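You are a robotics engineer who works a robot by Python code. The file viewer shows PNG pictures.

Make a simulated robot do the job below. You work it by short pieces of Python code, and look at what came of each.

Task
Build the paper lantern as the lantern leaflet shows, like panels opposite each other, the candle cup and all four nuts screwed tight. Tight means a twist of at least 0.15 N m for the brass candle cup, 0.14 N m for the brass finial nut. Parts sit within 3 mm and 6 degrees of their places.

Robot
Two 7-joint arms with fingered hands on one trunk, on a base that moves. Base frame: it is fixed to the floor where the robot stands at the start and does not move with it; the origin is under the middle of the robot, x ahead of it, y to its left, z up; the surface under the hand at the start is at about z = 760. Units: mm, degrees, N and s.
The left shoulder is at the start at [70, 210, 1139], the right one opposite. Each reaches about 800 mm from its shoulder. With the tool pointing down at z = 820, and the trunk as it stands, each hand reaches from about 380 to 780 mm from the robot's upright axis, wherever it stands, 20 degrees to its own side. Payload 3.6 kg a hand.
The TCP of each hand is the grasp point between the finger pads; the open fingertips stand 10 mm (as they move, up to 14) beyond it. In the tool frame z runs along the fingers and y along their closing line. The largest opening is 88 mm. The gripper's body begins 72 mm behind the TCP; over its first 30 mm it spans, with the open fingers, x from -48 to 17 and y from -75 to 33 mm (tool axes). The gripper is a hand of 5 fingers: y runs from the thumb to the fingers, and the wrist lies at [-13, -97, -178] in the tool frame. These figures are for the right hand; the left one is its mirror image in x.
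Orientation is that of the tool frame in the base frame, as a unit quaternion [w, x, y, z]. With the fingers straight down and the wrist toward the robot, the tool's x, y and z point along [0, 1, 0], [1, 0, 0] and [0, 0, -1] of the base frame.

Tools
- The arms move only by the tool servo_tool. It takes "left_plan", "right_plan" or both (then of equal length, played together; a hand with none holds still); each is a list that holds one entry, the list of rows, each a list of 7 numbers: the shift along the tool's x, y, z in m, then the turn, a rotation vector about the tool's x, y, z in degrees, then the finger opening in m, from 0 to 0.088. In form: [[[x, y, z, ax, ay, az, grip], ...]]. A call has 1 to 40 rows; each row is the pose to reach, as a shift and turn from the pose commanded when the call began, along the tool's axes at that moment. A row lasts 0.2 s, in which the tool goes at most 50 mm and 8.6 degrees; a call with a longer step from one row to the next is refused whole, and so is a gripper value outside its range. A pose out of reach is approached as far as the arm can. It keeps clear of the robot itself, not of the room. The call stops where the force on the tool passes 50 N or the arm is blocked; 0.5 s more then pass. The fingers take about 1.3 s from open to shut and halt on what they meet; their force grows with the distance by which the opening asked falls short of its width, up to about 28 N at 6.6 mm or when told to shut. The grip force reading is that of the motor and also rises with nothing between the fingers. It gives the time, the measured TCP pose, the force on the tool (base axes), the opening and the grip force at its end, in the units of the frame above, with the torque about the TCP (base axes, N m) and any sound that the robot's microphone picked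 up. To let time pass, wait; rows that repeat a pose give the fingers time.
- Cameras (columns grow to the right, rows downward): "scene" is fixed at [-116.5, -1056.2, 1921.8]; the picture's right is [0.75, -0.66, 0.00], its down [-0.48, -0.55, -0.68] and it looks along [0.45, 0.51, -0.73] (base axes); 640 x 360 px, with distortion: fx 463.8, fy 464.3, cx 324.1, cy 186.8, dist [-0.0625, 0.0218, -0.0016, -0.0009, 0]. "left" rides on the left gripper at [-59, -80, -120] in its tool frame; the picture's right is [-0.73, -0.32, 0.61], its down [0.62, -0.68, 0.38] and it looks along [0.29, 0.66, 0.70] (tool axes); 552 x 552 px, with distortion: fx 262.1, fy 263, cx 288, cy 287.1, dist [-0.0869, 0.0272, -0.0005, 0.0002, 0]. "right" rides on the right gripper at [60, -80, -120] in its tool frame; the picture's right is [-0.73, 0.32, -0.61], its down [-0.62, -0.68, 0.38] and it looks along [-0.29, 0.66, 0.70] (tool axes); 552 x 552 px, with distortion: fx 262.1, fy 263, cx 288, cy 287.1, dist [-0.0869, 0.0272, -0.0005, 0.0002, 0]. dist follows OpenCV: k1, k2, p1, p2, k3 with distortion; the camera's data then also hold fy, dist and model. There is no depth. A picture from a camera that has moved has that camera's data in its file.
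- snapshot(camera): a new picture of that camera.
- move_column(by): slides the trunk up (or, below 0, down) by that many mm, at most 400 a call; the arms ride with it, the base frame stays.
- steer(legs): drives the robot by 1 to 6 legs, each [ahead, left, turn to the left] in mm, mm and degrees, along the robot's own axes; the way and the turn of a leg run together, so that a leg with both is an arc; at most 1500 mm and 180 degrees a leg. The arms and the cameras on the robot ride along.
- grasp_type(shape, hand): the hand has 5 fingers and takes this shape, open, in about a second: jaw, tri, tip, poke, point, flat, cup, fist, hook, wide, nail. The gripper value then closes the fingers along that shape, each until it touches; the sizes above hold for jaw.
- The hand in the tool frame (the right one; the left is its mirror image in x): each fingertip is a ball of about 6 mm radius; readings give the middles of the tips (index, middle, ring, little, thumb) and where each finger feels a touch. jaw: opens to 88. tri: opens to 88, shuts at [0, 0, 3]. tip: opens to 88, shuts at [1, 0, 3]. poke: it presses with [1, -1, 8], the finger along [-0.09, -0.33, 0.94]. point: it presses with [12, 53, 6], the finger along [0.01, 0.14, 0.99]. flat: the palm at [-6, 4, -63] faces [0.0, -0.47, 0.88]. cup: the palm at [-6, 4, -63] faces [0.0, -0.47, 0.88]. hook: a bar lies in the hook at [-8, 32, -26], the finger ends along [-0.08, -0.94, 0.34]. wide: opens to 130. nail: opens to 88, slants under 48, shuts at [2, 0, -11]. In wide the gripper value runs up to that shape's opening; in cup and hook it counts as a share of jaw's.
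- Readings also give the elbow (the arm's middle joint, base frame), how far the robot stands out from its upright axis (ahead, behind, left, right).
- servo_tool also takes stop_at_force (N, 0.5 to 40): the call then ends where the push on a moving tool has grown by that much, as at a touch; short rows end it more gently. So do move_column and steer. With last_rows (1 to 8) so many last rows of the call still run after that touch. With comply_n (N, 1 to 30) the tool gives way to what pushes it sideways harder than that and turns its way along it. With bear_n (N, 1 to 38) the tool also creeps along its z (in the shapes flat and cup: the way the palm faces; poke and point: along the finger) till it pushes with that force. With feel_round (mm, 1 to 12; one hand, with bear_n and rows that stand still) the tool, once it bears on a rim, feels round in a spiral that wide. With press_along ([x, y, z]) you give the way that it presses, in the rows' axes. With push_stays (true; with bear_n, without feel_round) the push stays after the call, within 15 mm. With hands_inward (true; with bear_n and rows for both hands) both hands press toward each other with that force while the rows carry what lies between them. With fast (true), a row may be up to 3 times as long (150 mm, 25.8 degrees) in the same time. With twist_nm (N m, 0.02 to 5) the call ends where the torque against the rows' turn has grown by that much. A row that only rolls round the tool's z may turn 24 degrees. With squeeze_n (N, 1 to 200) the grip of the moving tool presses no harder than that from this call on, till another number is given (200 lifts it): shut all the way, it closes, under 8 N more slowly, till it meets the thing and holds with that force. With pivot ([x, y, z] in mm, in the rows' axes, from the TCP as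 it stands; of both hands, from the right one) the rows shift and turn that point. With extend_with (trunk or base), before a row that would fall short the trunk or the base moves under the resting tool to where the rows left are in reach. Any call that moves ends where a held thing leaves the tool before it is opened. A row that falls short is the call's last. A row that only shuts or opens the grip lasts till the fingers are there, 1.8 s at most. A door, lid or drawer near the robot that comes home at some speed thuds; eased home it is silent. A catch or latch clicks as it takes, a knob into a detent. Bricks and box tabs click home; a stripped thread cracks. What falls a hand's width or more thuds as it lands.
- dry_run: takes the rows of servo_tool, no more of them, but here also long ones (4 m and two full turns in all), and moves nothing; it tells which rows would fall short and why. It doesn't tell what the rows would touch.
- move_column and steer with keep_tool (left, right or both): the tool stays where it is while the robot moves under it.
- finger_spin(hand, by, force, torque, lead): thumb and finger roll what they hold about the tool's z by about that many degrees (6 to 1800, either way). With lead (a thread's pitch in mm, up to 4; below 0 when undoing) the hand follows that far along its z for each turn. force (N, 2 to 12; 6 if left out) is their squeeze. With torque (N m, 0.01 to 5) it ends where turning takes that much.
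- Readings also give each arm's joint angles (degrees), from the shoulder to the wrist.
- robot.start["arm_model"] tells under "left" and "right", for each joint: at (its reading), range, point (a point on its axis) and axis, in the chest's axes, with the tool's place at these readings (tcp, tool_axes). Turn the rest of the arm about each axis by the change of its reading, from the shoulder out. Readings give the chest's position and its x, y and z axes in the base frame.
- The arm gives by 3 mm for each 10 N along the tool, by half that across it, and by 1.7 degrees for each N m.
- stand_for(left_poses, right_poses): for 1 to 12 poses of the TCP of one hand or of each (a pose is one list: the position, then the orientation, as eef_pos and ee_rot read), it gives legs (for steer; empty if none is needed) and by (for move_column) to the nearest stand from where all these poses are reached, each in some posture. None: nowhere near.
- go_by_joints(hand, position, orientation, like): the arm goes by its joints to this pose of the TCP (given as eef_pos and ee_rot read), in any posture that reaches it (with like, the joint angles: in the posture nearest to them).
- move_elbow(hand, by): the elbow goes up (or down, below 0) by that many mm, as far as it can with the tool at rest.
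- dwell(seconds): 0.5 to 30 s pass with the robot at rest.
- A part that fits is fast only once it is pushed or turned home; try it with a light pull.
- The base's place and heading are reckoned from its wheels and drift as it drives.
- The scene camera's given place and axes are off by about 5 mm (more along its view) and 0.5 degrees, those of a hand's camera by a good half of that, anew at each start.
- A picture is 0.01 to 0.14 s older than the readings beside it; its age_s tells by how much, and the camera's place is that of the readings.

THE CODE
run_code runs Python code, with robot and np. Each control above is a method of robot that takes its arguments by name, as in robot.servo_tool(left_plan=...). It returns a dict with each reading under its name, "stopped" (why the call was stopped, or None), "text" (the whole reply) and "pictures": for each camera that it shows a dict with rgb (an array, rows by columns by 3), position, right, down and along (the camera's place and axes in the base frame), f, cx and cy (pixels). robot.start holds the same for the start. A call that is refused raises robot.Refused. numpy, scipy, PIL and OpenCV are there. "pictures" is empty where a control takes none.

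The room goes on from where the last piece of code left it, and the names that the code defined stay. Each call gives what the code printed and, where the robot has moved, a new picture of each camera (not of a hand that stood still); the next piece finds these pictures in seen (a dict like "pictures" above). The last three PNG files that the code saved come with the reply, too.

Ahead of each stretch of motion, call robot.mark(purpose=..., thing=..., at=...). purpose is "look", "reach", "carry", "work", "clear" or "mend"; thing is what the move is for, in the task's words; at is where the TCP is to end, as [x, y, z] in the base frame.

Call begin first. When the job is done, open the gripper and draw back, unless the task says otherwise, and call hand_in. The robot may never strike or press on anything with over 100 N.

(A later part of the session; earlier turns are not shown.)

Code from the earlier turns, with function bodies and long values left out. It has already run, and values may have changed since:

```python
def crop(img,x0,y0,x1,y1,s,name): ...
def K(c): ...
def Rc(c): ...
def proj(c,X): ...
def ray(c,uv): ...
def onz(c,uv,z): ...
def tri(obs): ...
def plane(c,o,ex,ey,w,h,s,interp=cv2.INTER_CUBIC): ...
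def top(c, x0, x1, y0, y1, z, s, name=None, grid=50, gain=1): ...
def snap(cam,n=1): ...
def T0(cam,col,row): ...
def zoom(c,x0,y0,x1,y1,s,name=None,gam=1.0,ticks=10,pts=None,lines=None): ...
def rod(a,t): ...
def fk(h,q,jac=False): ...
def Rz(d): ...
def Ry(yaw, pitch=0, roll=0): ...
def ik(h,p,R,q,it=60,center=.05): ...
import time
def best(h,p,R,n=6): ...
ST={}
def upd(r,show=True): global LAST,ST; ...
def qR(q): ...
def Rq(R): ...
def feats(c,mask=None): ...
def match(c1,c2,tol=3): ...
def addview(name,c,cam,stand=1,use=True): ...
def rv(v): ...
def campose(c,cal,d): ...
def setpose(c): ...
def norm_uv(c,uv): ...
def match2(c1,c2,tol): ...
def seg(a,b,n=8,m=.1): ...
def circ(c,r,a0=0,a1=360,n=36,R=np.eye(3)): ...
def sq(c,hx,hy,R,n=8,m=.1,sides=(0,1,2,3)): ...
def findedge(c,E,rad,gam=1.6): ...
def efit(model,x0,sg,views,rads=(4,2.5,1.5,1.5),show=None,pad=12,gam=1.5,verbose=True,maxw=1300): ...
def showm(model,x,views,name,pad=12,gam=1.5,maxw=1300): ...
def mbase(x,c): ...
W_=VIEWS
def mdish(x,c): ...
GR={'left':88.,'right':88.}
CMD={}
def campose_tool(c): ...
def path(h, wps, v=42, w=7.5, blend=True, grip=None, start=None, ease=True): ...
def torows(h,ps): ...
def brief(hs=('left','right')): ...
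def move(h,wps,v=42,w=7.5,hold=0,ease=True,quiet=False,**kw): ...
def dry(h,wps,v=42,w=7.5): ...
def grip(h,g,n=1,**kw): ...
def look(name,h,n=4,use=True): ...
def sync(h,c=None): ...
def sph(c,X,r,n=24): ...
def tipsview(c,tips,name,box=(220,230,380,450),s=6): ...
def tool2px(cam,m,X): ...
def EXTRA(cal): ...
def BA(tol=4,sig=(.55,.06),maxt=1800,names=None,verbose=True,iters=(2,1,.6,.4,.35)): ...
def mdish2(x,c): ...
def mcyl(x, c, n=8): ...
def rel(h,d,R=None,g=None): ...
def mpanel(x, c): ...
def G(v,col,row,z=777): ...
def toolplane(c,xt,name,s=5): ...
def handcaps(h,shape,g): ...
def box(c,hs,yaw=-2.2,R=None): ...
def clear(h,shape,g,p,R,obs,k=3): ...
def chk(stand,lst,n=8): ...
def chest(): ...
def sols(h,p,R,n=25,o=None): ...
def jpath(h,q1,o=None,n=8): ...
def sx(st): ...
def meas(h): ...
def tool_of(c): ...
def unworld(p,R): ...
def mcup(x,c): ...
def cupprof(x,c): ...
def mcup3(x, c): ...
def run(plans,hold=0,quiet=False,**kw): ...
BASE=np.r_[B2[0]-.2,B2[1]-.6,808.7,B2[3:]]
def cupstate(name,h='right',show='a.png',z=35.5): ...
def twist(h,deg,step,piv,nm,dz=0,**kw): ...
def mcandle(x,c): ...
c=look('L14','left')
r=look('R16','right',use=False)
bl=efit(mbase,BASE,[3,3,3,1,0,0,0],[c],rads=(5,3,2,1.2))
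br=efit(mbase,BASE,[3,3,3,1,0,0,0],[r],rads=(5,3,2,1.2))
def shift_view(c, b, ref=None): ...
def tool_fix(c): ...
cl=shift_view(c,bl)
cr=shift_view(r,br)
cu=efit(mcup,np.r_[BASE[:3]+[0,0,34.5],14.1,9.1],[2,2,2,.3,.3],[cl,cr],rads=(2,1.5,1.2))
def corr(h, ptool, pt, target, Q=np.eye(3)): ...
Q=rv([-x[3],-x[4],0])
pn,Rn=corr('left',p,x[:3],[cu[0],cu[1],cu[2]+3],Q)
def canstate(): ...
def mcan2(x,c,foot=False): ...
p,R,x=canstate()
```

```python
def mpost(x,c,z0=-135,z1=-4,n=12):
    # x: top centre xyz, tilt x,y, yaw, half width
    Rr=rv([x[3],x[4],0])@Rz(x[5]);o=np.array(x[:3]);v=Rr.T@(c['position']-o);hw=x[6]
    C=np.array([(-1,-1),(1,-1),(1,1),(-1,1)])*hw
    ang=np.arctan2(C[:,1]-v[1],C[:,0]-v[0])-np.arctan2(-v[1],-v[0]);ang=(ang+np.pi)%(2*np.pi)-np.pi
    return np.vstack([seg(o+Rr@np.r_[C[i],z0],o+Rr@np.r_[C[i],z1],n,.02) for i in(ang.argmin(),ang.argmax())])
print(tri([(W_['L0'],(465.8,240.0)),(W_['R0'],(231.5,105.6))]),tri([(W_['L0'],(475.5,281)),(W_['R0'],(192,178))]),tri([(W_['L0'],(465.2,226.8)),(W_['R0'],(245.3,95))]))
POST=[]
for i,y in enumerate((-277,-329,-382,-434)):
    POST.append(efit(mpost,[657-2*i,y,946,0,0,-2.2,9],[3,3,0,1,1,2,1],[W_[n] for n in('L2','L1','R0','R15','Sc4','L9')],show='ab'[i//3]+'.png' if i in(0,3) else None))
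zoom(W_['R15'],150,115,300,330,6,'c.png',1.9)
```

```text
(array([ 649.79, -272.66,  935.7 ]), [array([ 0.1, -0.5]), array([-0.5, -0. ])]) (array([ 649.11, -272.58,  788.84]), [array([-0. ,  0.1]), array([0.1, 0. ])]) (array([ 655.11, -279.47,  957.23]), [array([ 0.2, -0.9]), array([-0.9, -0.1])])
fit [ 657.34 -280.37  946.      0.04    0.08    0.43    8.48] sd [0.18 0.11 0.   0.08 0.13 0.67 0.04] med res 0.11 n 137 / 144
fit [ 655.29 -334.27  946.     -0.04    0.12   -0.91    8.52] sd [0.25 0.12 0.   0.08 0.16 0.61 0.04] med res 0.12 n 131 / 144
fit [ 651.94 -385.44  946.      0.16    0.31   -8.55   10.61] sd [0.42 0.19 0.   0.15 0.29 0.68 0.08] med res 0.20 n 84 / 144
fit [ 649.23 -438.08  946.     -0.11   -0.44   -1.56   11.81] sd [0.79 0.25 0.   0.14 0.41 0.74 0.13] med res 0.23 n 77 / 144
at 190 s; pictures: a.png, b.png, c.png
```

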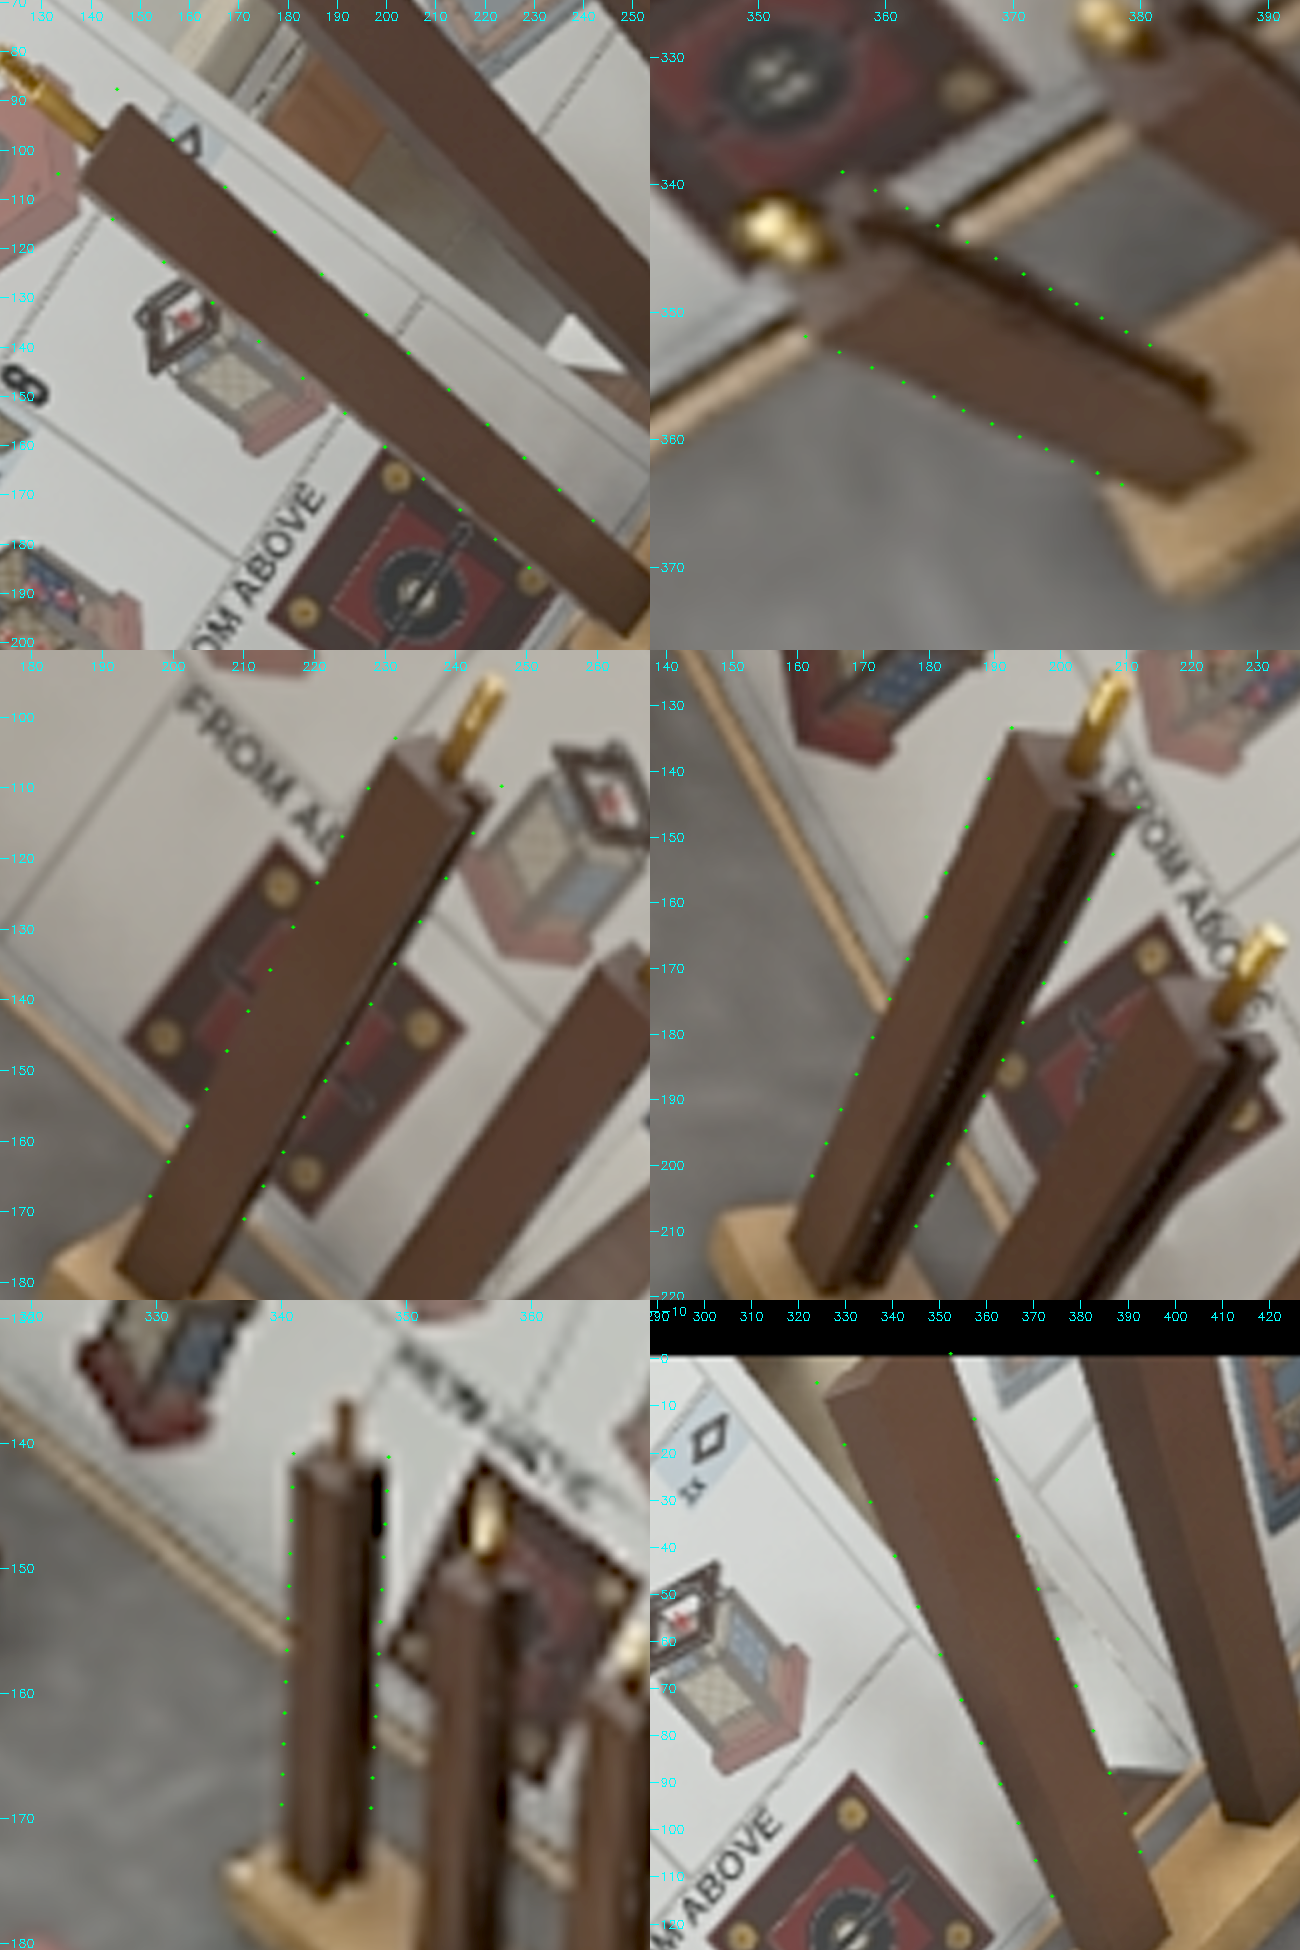

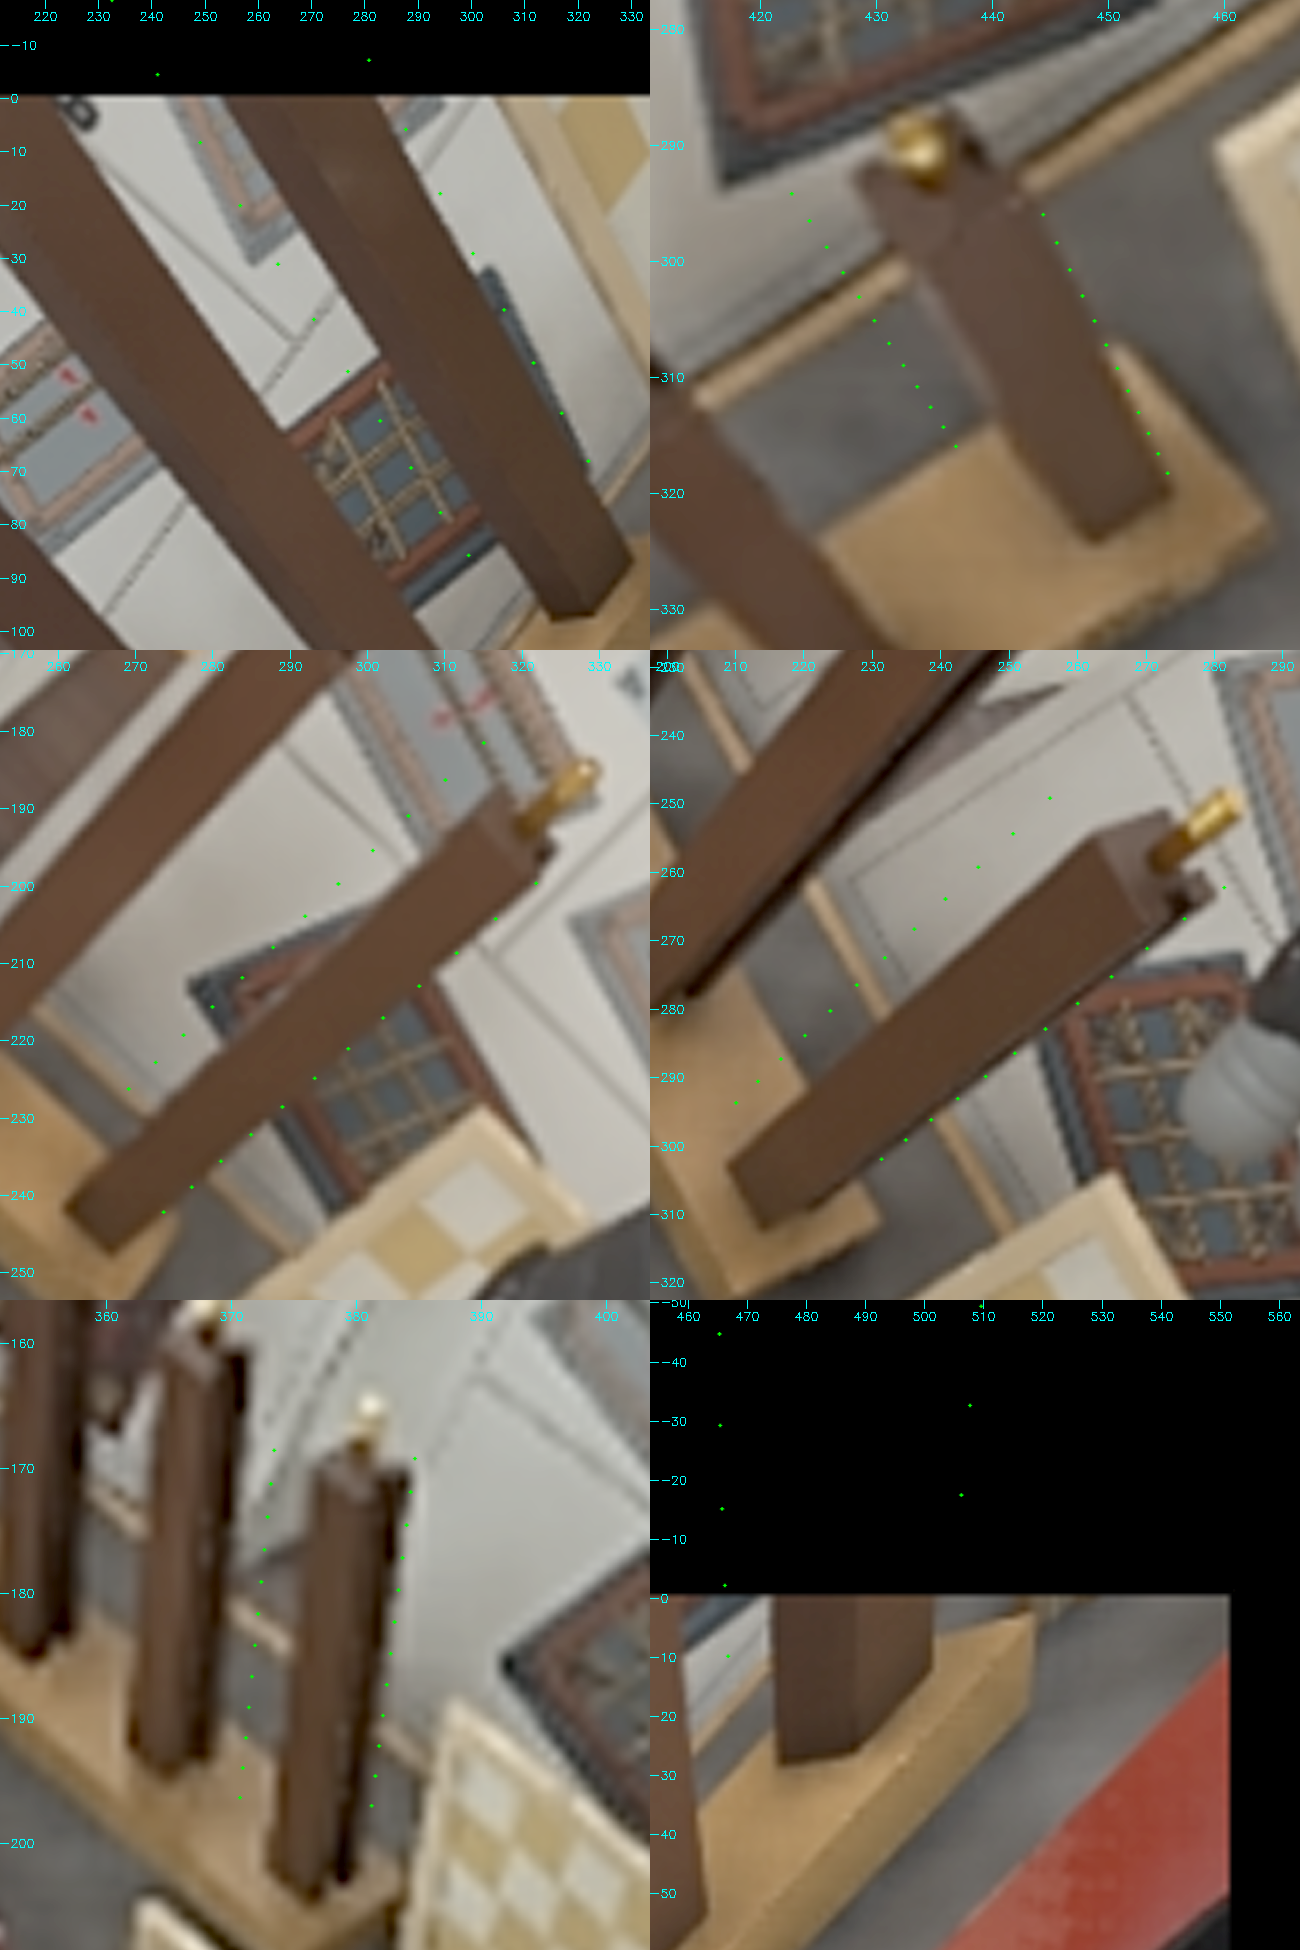

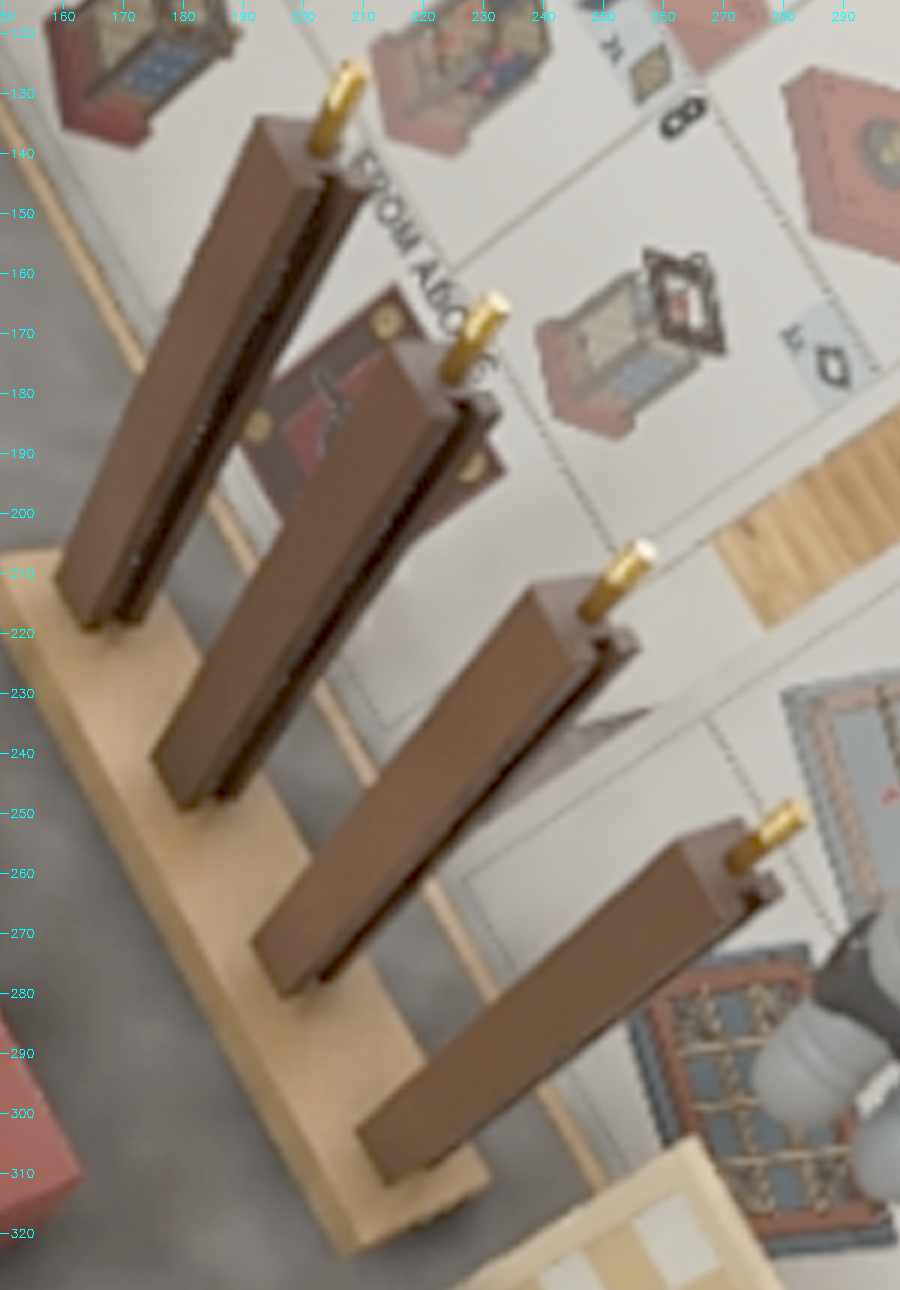

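```python
POST=[np.array([657.3-2.08*i,-280.4-53.95*i,936.5]) for i in range(4)]
def holes(B=None):
    B=BASE if B is None else B
    return {n:B[:3]+Rz(B[3])@[a*58.05,b*58.05,0] for n,(a,b) in dict(NL=(-1,1),NR=(-1,-1),FL=(1,1),FR=(1,-1)).items()}
HOLE=holes();g=np.array([0,0,-8]);up=np.array([0,0,160])
cur=[('right',POST[3]+g,Ry(-2)),('right',HOLE['NR']+up,Ry(88)),('left',POST[0]+g,Ry(-92)),('left',POST[0]+g,Ry(-2)),('left',HOLE['NL']+up,Ry(-92)),('left',HOLE['NL']+up,Ry(-2)),('left',POST[1]+g,Ry(-2)),('left',HOLE['FL']+up,Ry(-92))]
for ch in (1160,1230): print(ch,chk((49,-479,0,ch),cur))
t0=time.time()
rp=[('right',[439,-336,1085],Ry(-2)),('right',[439,-336,850],Ry(-2)),('right',[555,-340,1085],Ry(-2)),('right',[499,-280,1085],Ry(88)),('right',[495,-396,850],Ry(88)),('right',[400,-518,800],Ry(-2)),('right',[394,-680,800],Ry(-2)),('right',[641,-692,880],Ry(-2))]
for st in [(49,-479,0,1230),(0,-479,0,1230),(0,-330,0,1230),(-40,-330,0,1230),(0,-230,0,1230),(20,-250,25,1230),(20,-350,25,1230)]:
    print(st,chk(st,rp,8),'half turn',chk(st,[('right',POST[3]+g,Ry(-92)),('right',POST[2]+g,Ry(-92)),('right',HOLE['FR']+up,Ry(88))],10))
print(time.time()-t0)
```

```text
1160 [16, 31, 7, 27, 20, -9, 22, 12]
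1230 [22, 29, 13, 33, 21, -9, 0, 8]
(49, -479, 0, 1230) [11, -9, -9, 22, 37, 10, 14, 24] half turn [-9, -9, 36]
(0, -479, 0, 1230) [11, 3, 13, 19, 36, 9, 14, 28] half turn [-9, -9, 33]
(0, -330, 0, 1230) [12, 3, 14, 25, 41, 12, 29, 42] half turn [-9, -9, 33]
(-40, -330, 0, 1230) [12, 11, 17, 32, 33, 19, 35, 46] half turn [-9, -9, 27]
(0, -230, 0, 1230) [10, 4, 13, 24, 37, 20, 42, 47] half turn [0, -9, 14]
(20, -250, 25, 1230) [-9, 3, 11, 21, 35, 14, 33, 52] half turn [6, 2, 30]
(20, -350, 25, 1230) [-9, 0, 7, 23, 33, 9, 20, 50] half turn [0, 0, 28]
21.432693481445312
at 190 s; pictures: none, as the robot has not moved
```

```python
robot.mark(purpose='clear',thing='candle',at=[497,-339,930])
CMD['left']=(np.array([497,-339,877.3]),CMD['left'][1])
run({'left':[rel('left',[0,0,1.5],g=34)]},quiet=True,squeeze_n=200)
robot.mark(purpose='reach',thing='post',at=[657,-280,929])
wp=[([497,-339,925],Ry(-50),36),([570,-300,990],Ry(-20),36),([656.5,-280.4,985],Ry(-2.2),34),([656.5,-280.4,962],Ry(-2.2),32)]
move('left',wp,v=30,hold=2)
c=look('L15','left');p,R=tool_of(c)
x=efit(mpost,np.r_[POST[0],0,0,-2.2,8.5],[3,3,0,.2,.2,0,0],[c],show='a.png',pad=30);print(p,R.T@(x[:3]-p))
r=look('R17','right',use=False)
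cr=shift_view(r,efit(mbase,BASE,[3,3,3,1,0,0,0],[r],rads=(5,3,2,1.2),verbose=False))
cc=efit(mcan2,np.r_[BASE[:3]+[0,0,21.5],0,0,8.89,10.95,57.13],[.3,.3,2,4,4,0,0,0],[cr,addview('Sc6',snap('scene',6),'scene',use=False)],show='b.png',pad=30,gam=1.2)
```

```text
t 193.5 stopped: None {}
left pos [ 655.63 -280.75  959.09] dcmd [-0.87 -0.35 -2.91] drot [-0.08 -0.09 -0.14] F [-0.6, -0.1, -0.3] M [-0.04, 0.02, 0.02] w 32.7 gf 0.1 
   q [91.1, 47.3, -96.7, 97.3, 59.2, -60.7, 57.4] elbow [347.0, -63.4, 1168.0]
  | left_mean force: [0.26, 0.35, -0.12]
  | right_mean force: [-0.2, 0.23, 0.09]
  | left joints allow a turn about the tool's z of: [90.0, -80.0]
fit [ 655.71 -280.38  936.5    -0.04   -0.01   -2.2     8.5 ] sd [0.47 0.32 0.   0.13 0.17 0.   0.  ] med res 0.07 n 24 / 24
[ 655.44 -280.72  957.45] [ 0.35  0.25 20.95]
fit [ 497.2  -338.64  831.7     1.14   -1.14    8.89   10.95   57.13] sd [0.22 0.28 0.88 0.67 0.37 0.   0.   0.  ] med res 0.24 n 68 / 76
at 193 s; pictures: scene, left, a.png, b.png
```

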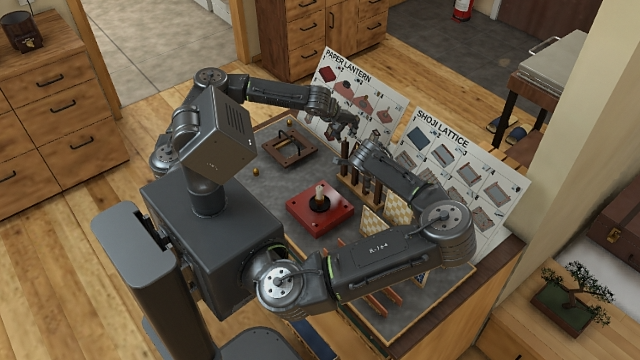

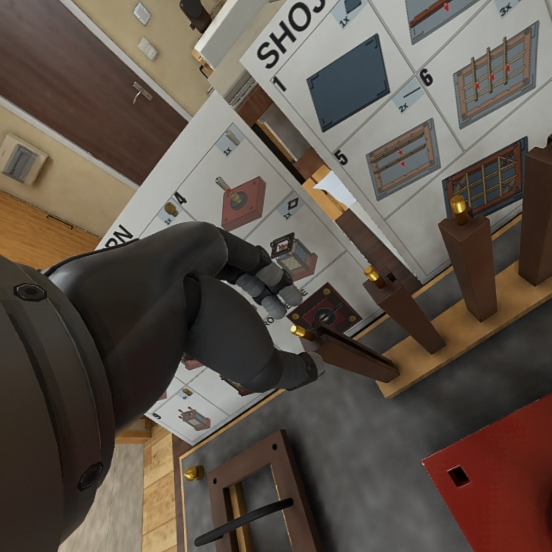

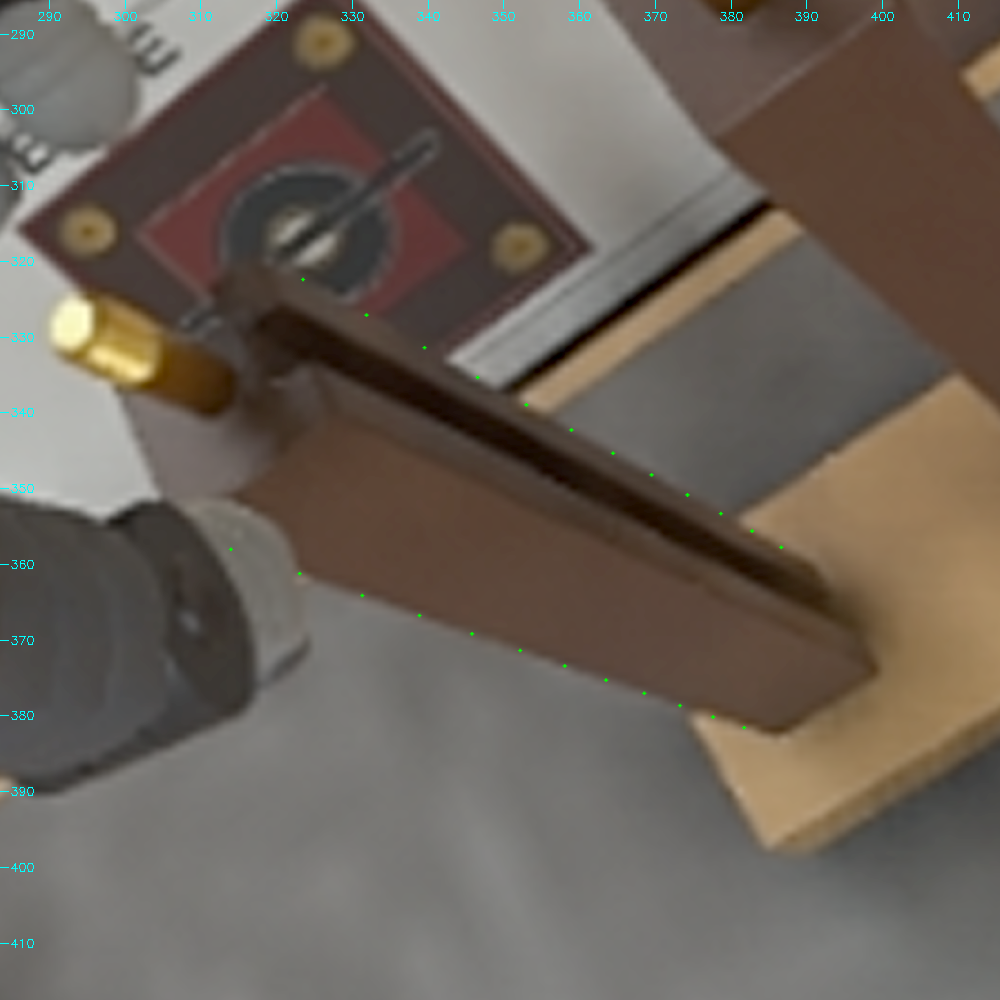

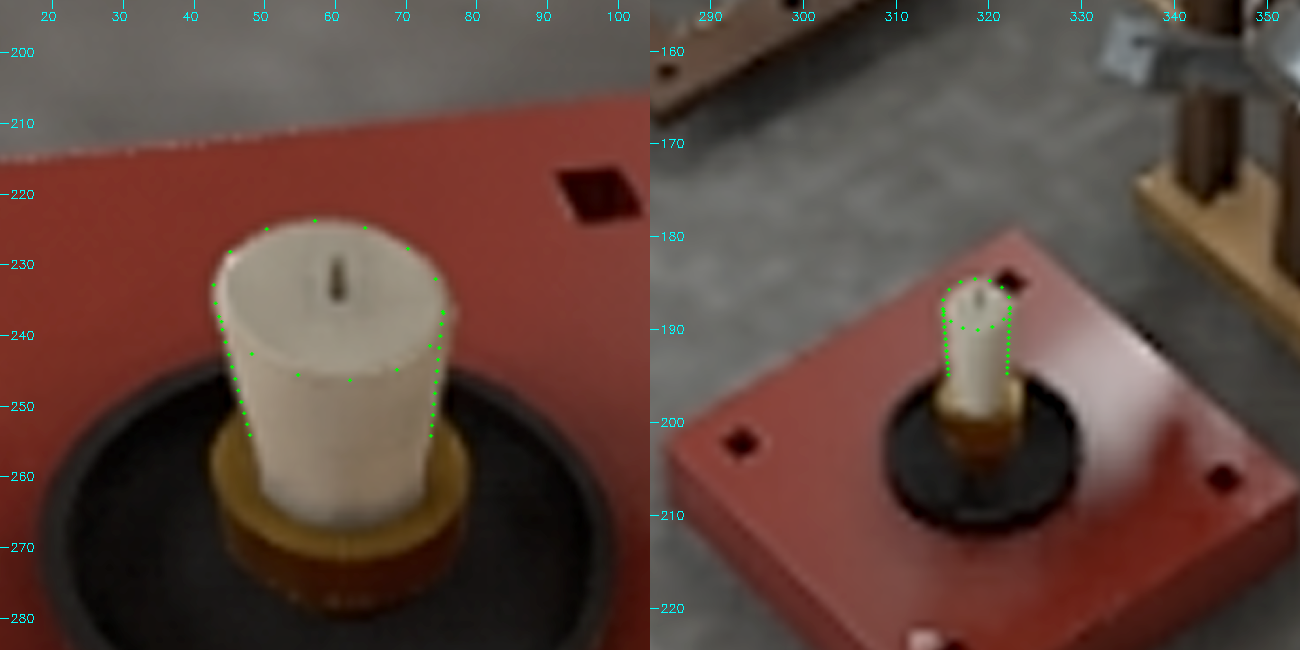

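```python
CMD['left']=(CMD['left'][0]+[-.6,-.3,-3.6],CMD['left'][1])
move('left',[rel('left',[.2,.35,-29.5],g=27)],v=10,hold=1,quiet=True)
grip('left',4,squeeze_n=10)
print(ST['left_fingertips'])
def mpost2(x,c,foot=True):
    # silhouettes + the inner edge + foot edges + top edges that face away
    Rr=rv([x[3],x[4],0])@Rz(x[5]);o=np.array(x[:3]);v=Rr.T@(c['position']-o);hw=x[6];L=x[7]
    C=np.array([(-1,-1),(1,-1),(1,1),(-1,1)])*hw
    ang=np.arctan2(C[:,1]-v[1],C[:,0]-v[0])-np.arctan2(-v[1],-v[0]);ang=(ang+np.pi)%(2*np.pi)-np.pi
    P=lambda i,z:o+Rr@np.r_[C[i%4],z]
    E=[seg(P(i,-L+2),P(i,-25),14,.02) for i in(ang.argmin(),ang.argmax())]
    N=[(0,-1),(1,0),(0,1),(-1,0)]
    for i in range(4):
        if np.dot(N[i],v[:2])>hw+3 and i in(2,3) and foot: E.append(seg(P(i,-L),P(i+1,-L),5,.2))
    return np.vstack(E)
c=look('L16','left');p,R=tool_of(c)
x=efit(mpost2,np.r_[POST[0],0,0,-2.2,8.5,148],[3,3,.5,.5,.5,0,0,0],[c],show='a.png',pad=40);print(p,R.T@(x[:3]-p))
```

```text
t 196.1 stopped: None {}
left pos [ 655.23 -280.14  931.39] dcmd [-0.87  0.21  2.49] drot [-0.16 -0.17 -0.06] F [0.3, 0.5, -0.3] M [-0.01, -0.05, -0.02] w 13.6 gf 10.1 
   q [87.9, 46.9, -97.3, 96.5, 56.0, -58.4, 58.9] elbow [346.1, -65.0, 1158.7]
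  | left_mean force: [0.07, -0.12, 0.19]
  | left_touch: [[-8.0, 7.6, 3.9], [7.4, 7.5, 3.3], -, -, [-0.7, -10.4, 1.7]]
  | right_mean force: [0.06, 0.07, -0.04]
  | left joints allow a turn about the tool's z of: [100.0, -90.0]
[[-8.5, 11.8, 4.0], [7.0, 12.1, 2.6], [21.3, -6.1, -48.2], [29.5, -7.7, -54.0], [-0.2, -13.7, 2.2]]
fit [ 654.13 -280.39  936.8     0.38   -0.77   -2.2     8.5   148.  ] sd [0.64 0.47 0.49 0.22 0.26 0.   0.   0.  ] med res 0.13 n 32 / 33
[ 656.07 -280.28  930.38] [-0.17 -1.93 -6.42]
at 196 s; pictures: scene, left, a.png
```

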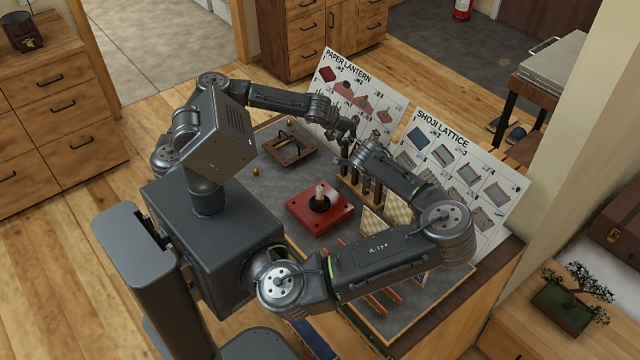

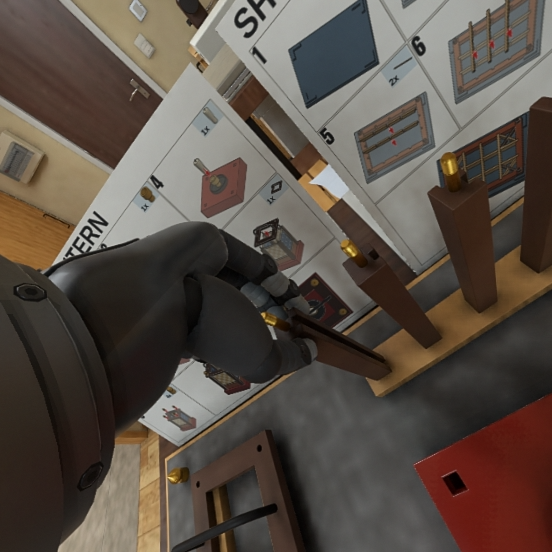

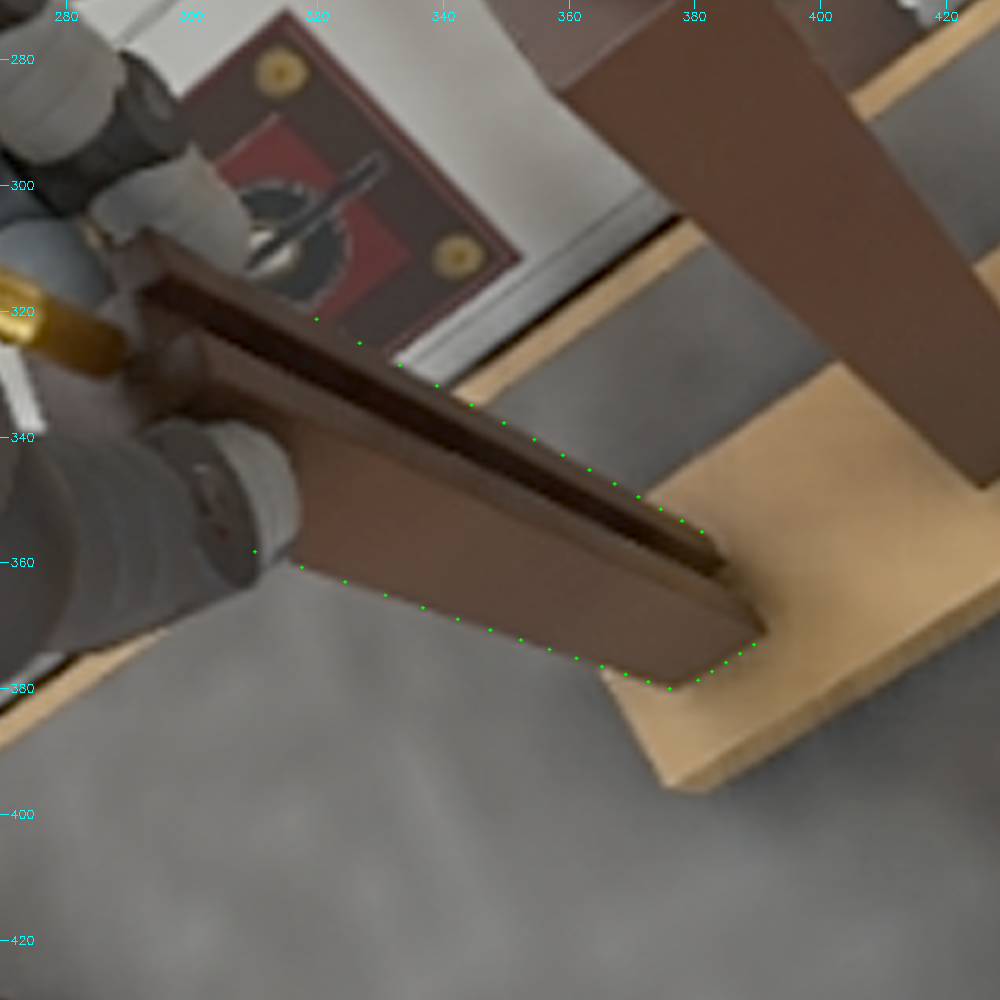

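```python
robot.mark(purpose='carry',thing='post',at=[557,-283,951])
CMD['left']=(CMD['left'][0]+[-.3,0,1.5],CMD['left'][1])
move('left',[rel('left',[0,0,22])],v=7,ease=False,stop_at_force=6)
if not LAST['stopped']:
    H=HOLE['FL'];Rt=Ry(BASE[3]-90)
    wp=[rel('left',[-3,0,28]),(np.r_[H[:2],0]+[0,-1,976],Rt)]
    r=dry('left',wp)
    if 'every row' in r['text']:
        move('left',wp,v=25,w=7,hold=2)
        c=look('L17','left');r=look('R18','right',use=False)
        zoom(r,60,60,260,260,5,'a.png',1.6);zoom(c,250,280,450,480,5,'b.png',1.6)
```

```text
t 197.5 stopped: None {}
left pos [ 656.23 -278.75  952.39] dcmd [ 0.43  1.6  -0.01] drot [-0.16 -0.   -0.06] F [-0.2, -0.2, -0.8] M [-0.05, -0.03, 0.02] w 12.2 gf 9.6 
   q [89.7, 47.2, -96.0, 96.8, 58.3, -60.4, 57.2] elbow [343.5, -63.3, 1164.2]
  | left_touch: [[-8.8, 6.7, 4.1], [8.7, 8.0, 3.2], -, -, [-0.4, -11.4, 1.9]]
  | left joints allow a turn about the tool's z of: [90.0, -90.0]
14 every row is in reach
left fingertips at the last pose, as now bent (base frame): [[549.0, -296.0, 972.0], [565.0, -297.0, 973.0], [579.0, -282.0, 1031.0], [589.0, -283.0, 1035.0], [558.0, -271.0, 974.0]]
t 201.2 stopped: None {}
left pos [ 558.32 -281.92  977.07] dcmd [1.09 1.74 1.07] drot [-0.23 -0.35 -0.11] F [-0.4, 0.0, -0.7] M [0.02, 0.03, 0.02] w 12.2 gf 10.4 
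   q [82.8, 54.2, -82.8, 91.1, 117.4, -71.1, -60.9] elbow [318.8, -37.1, 1150.6]
  | left_mean force: [-0.45, 0.06, -0.59]
  | left_touch: [[-7.5, 7.4, 3.9], [8.8, 5.9, 2.4], -, -, [-0.9, -10.9, 2.8]]
  | right_mean force: [0.05, 0.02, 0.2]
  | left joints allow a turn about the tool's z of: [30.0, -180.0]
at 201 s; pictures: scene, left, a.png, b.png
```

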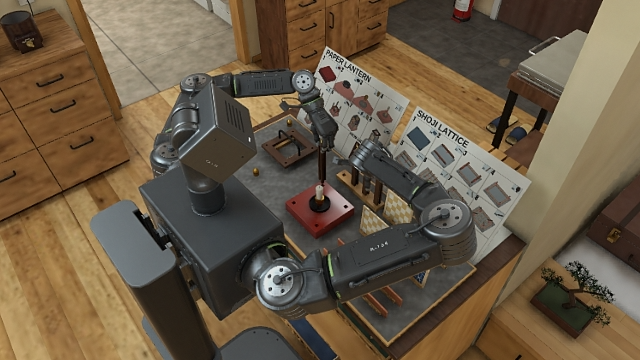

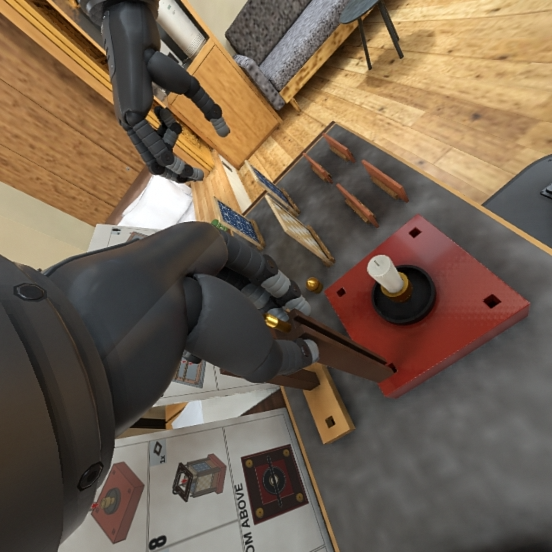

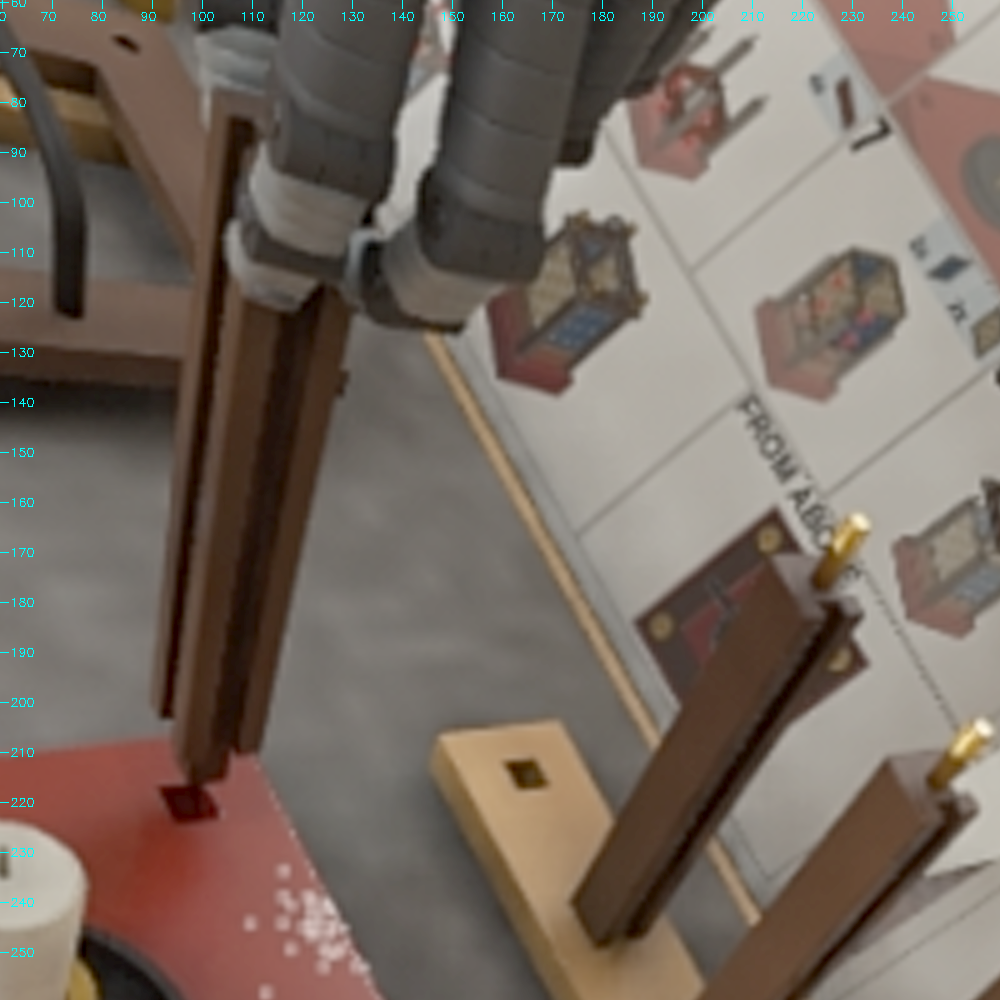

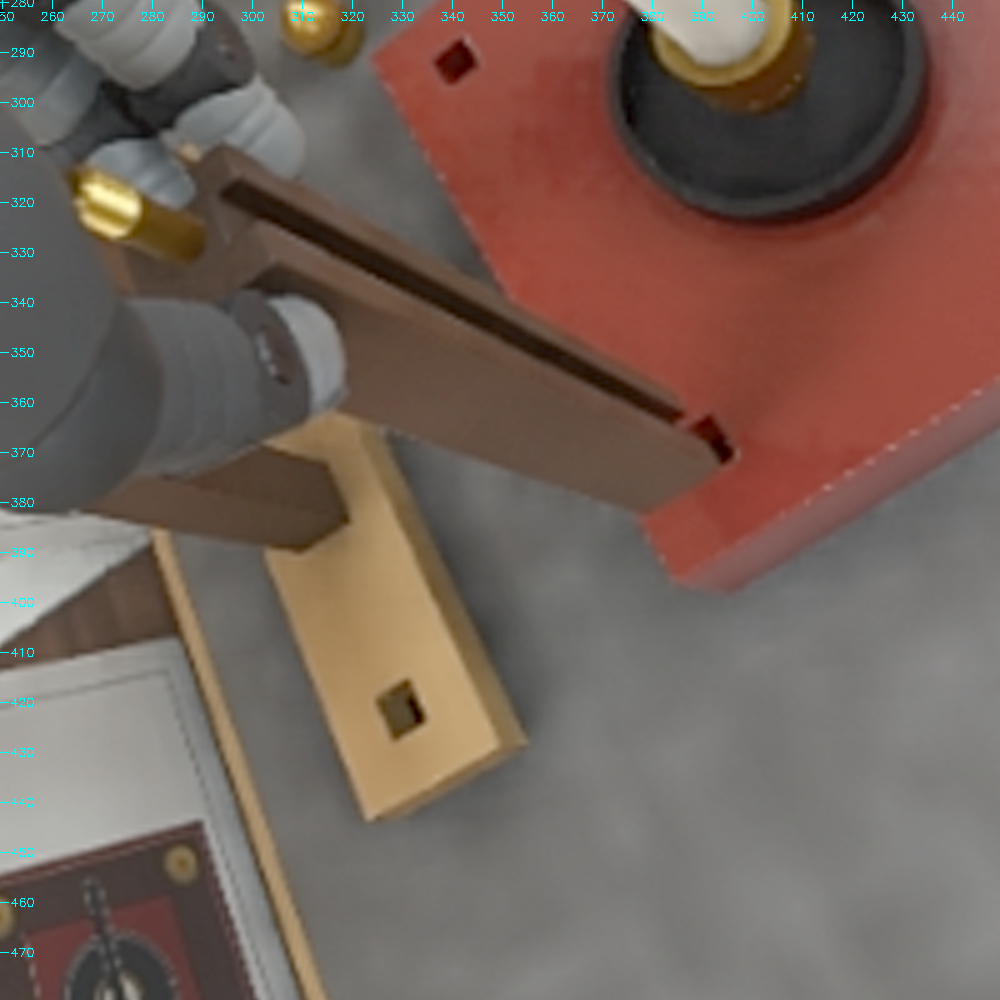

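```python
def postpoly(hw,gw,gd=4.5):
    return np.array([(-hw,-hw),(-gw,-hw),(-gw,-hw+gd),(gw,-hw+gd),(gw,-hw),(hw,-hw),(hw,-gw),(hw-gd,-gw),(hw-gd,gw),(hw,gw),(hw,hw),(-hw,hw)])
def vis2d(C,v,i):
    a=C[i];d=v[:2]-a;n=len(C)
    for j in range(n):
        if j==i or (j+1)%n==i: continue
        b=C[j];e=C[(j+1)%n]-b;den=d[0]*e[1]-d[1]*e[0]
        if abs(den)<1e-9: continue
        w=b-a;t=(w[0]*e[1]-w[1]*e[0])/den;s=(w[0]*d[1]-w[1]*d[0])/den
        if t>1e-6 and 0<=s<=1: return False
    return True
def make_post(x0,zhi=-28,zlo=None):
    cache={}
    def m(x,c):
        # x: foot centre (shoulder), tilt x,y, yaw, hw, gw
        Rr=rv([x[3],x[4],0])@Rz(x[5]);o=np.array(x[:3]);C=postpoly(x[6],x[7]);k=id(c)
        if k not in cache:
            v=Rz(x0[5]).T@(c['position']-x0[:3]);C0=postpoly(x0[6],x0[7])
            vi=[i for i in(0,1,4,5,6,9,10,11) if vis2d(C0,v,i)]
            fe=[(i,j) for (i,j),nn in(((10,11),(0,1)),((11,0),(-1,0))) if np.dot(nn,v[:2])>x0[6]+15]
            cache[k]=(vi,fe)
        vi,fe=cache[k];P=lambda i,z:o+Rr@np.r_[C[i],z]
        return np.vstack([seg(P(i,4 if zlo is None else zlo),P(i,148+zhi),12,.01) for i in vi]+[seg(P(i,0),P(j,0),8,.15) for i,j in fe])
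    return m
def reloc(c,rads=(5,3,2,1.2),verbose=False): return shift_view(c,efit(mbase,BASE,[3,3,3,1,0,0,0],[c],rads=rads,verbose=verbose))
cl=reloc(W_['L17'],verbose=True);cr=reloc(W_['R18'],verbose=True);p,R=tool_fix(cl)
x0=np.r_[p+R@[-.3,0,142],0,0,BASE[3]-90,8.3,3]
x=efit(make_post(x0),x0,[3,3,1,2,2,5,.5,.5],[cl,cr],rads=(3,2,1.2,1.2),show='a.png',pad=15)
print(R.T@(x[:3]-p),x[:3]-HOLE['FL'],x[5]-BASE[3])
```

```text
fit [ 496.23 -340.92  806.56   -2.05   77.88   58.11    5.2 ] sd [0.08 0.14 0.24 0.06 0.   0.   0.  ] med res 0.18 n 96 / 104
fit [ 497.95 -338.65  809.67   -2.21   77.88   58.11    5.2 ] sd [0.1  0.12 0.33 0.06 0.   0.   0.  ] med res 0.13 n 72 / 104
fit [ 560.36 -278.89  833.4     0.18   -0.35  -92.69    8.7     3.08] sd [0.08 0.12 0.55 0.09 0.05 0.36 0.03 0.07] med res 0.12 n 140 / 152
[  0.78  -1.91 143.39] [ 3.13  3.77 24.7 ] -90.43677871479977
at 201 s; pictures: a.png
```

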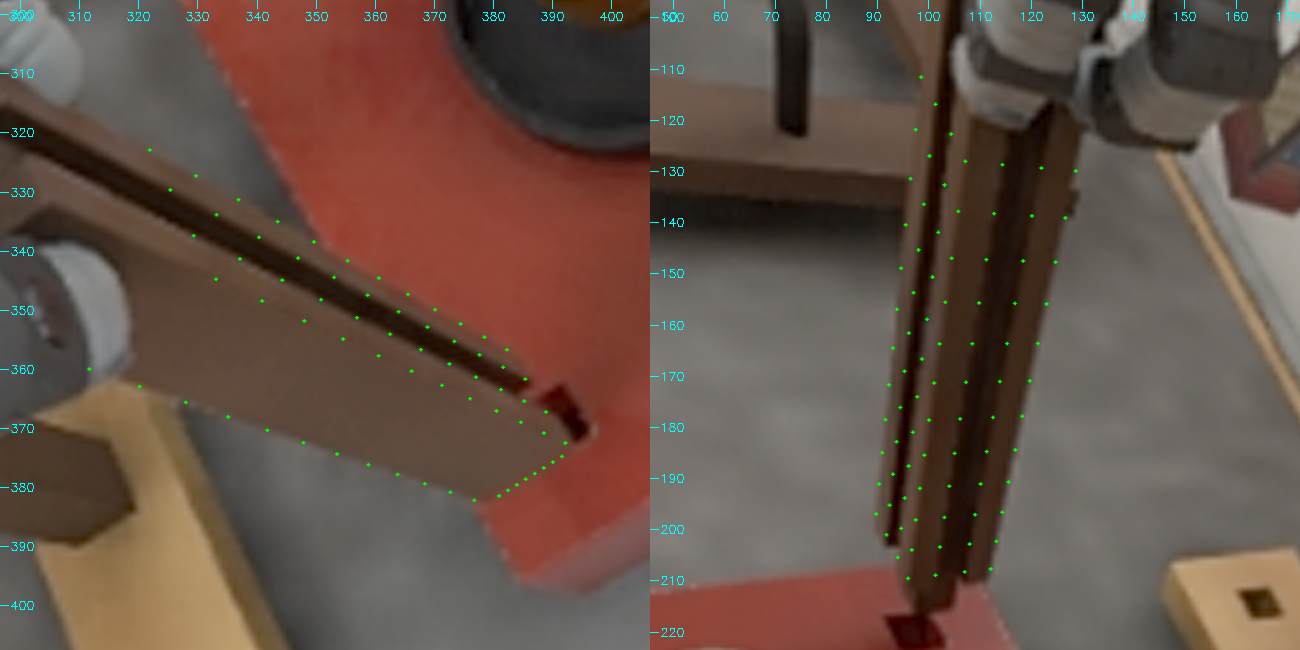

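```python
def poststate(h,other,hole,rot,guess,show='a.png',scene=False):
    vs=[reloc(look('tmp'+k,k,use=False)) for k in [h]+([other] if other else [])]
    p,R=tool_fix(vs[0]);x0=np.r_[p+R@np.array(guess),0,0,BASE[3]+rot,8.6,3.05]
    zlo=max(4,HOLE[hole][2]-x0[2]+4)
    x=efit(make_post(x0,zlo=zlo),x0,[3,3,.7,2,2,5,.1,.05],vs,rads=(3,2,1.2,1.2),show=show,pad=15,verbose=False)
    print('foot in tool',R.T@(x[:3]-p),'foot-hole',x[:3]-HOLE[hole],'tilt',x[3:5],'yaw err %.1f'%(x[5]-BASE[3]-rot),'tcp-hole',p-HOLE[hole])
    return p,R,x
move('left',[rel('left',[-2.7,-3.1,-6.5],R=Rz(.4)@CMD['left'][1])],v=4,ease=False,hold=2)
p,R,x=poststate('left','right','FL',-90,[.8,-1.9,143])
```

```text
t 202.0 stopped: None {}
left pos [ 555.62 -284.02  969.77] dcmd [1.09 2.75 0.27] drot [0.12 0.22 0.06] F [-0.8, 0.2, -0.6] M [0.0, 0.03, 0.0] w 12.2 gf 10.1 
   q [82.2, 54.1, -83.1, 91.7, 116.8, -70.4, -60.0] elbow [318.3, -40.6, 1147.3]
  | left_mean force: [-0.17, -0.21, -0.52]
  | left_touch: [[-8.1, 7.2, 4.4], [8.3, 6.1, 3.3], -, -, [-0.8, -10.6, 1.7]]
  | right_mean force: [-0.14, -0.4, -0.21]
  | left joints allow a turn about the tool's z of: [40.0, -190.0]
foot in tool [  0.94  -1.74 143.94] foot-hole [-0.62  2.25 17.61] tilt [0.6  0.08] yaw err -0.2 tcp-hole [ -1.49   0.18 161.55]
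at 202 s; pictures: scene, left, a.png
```

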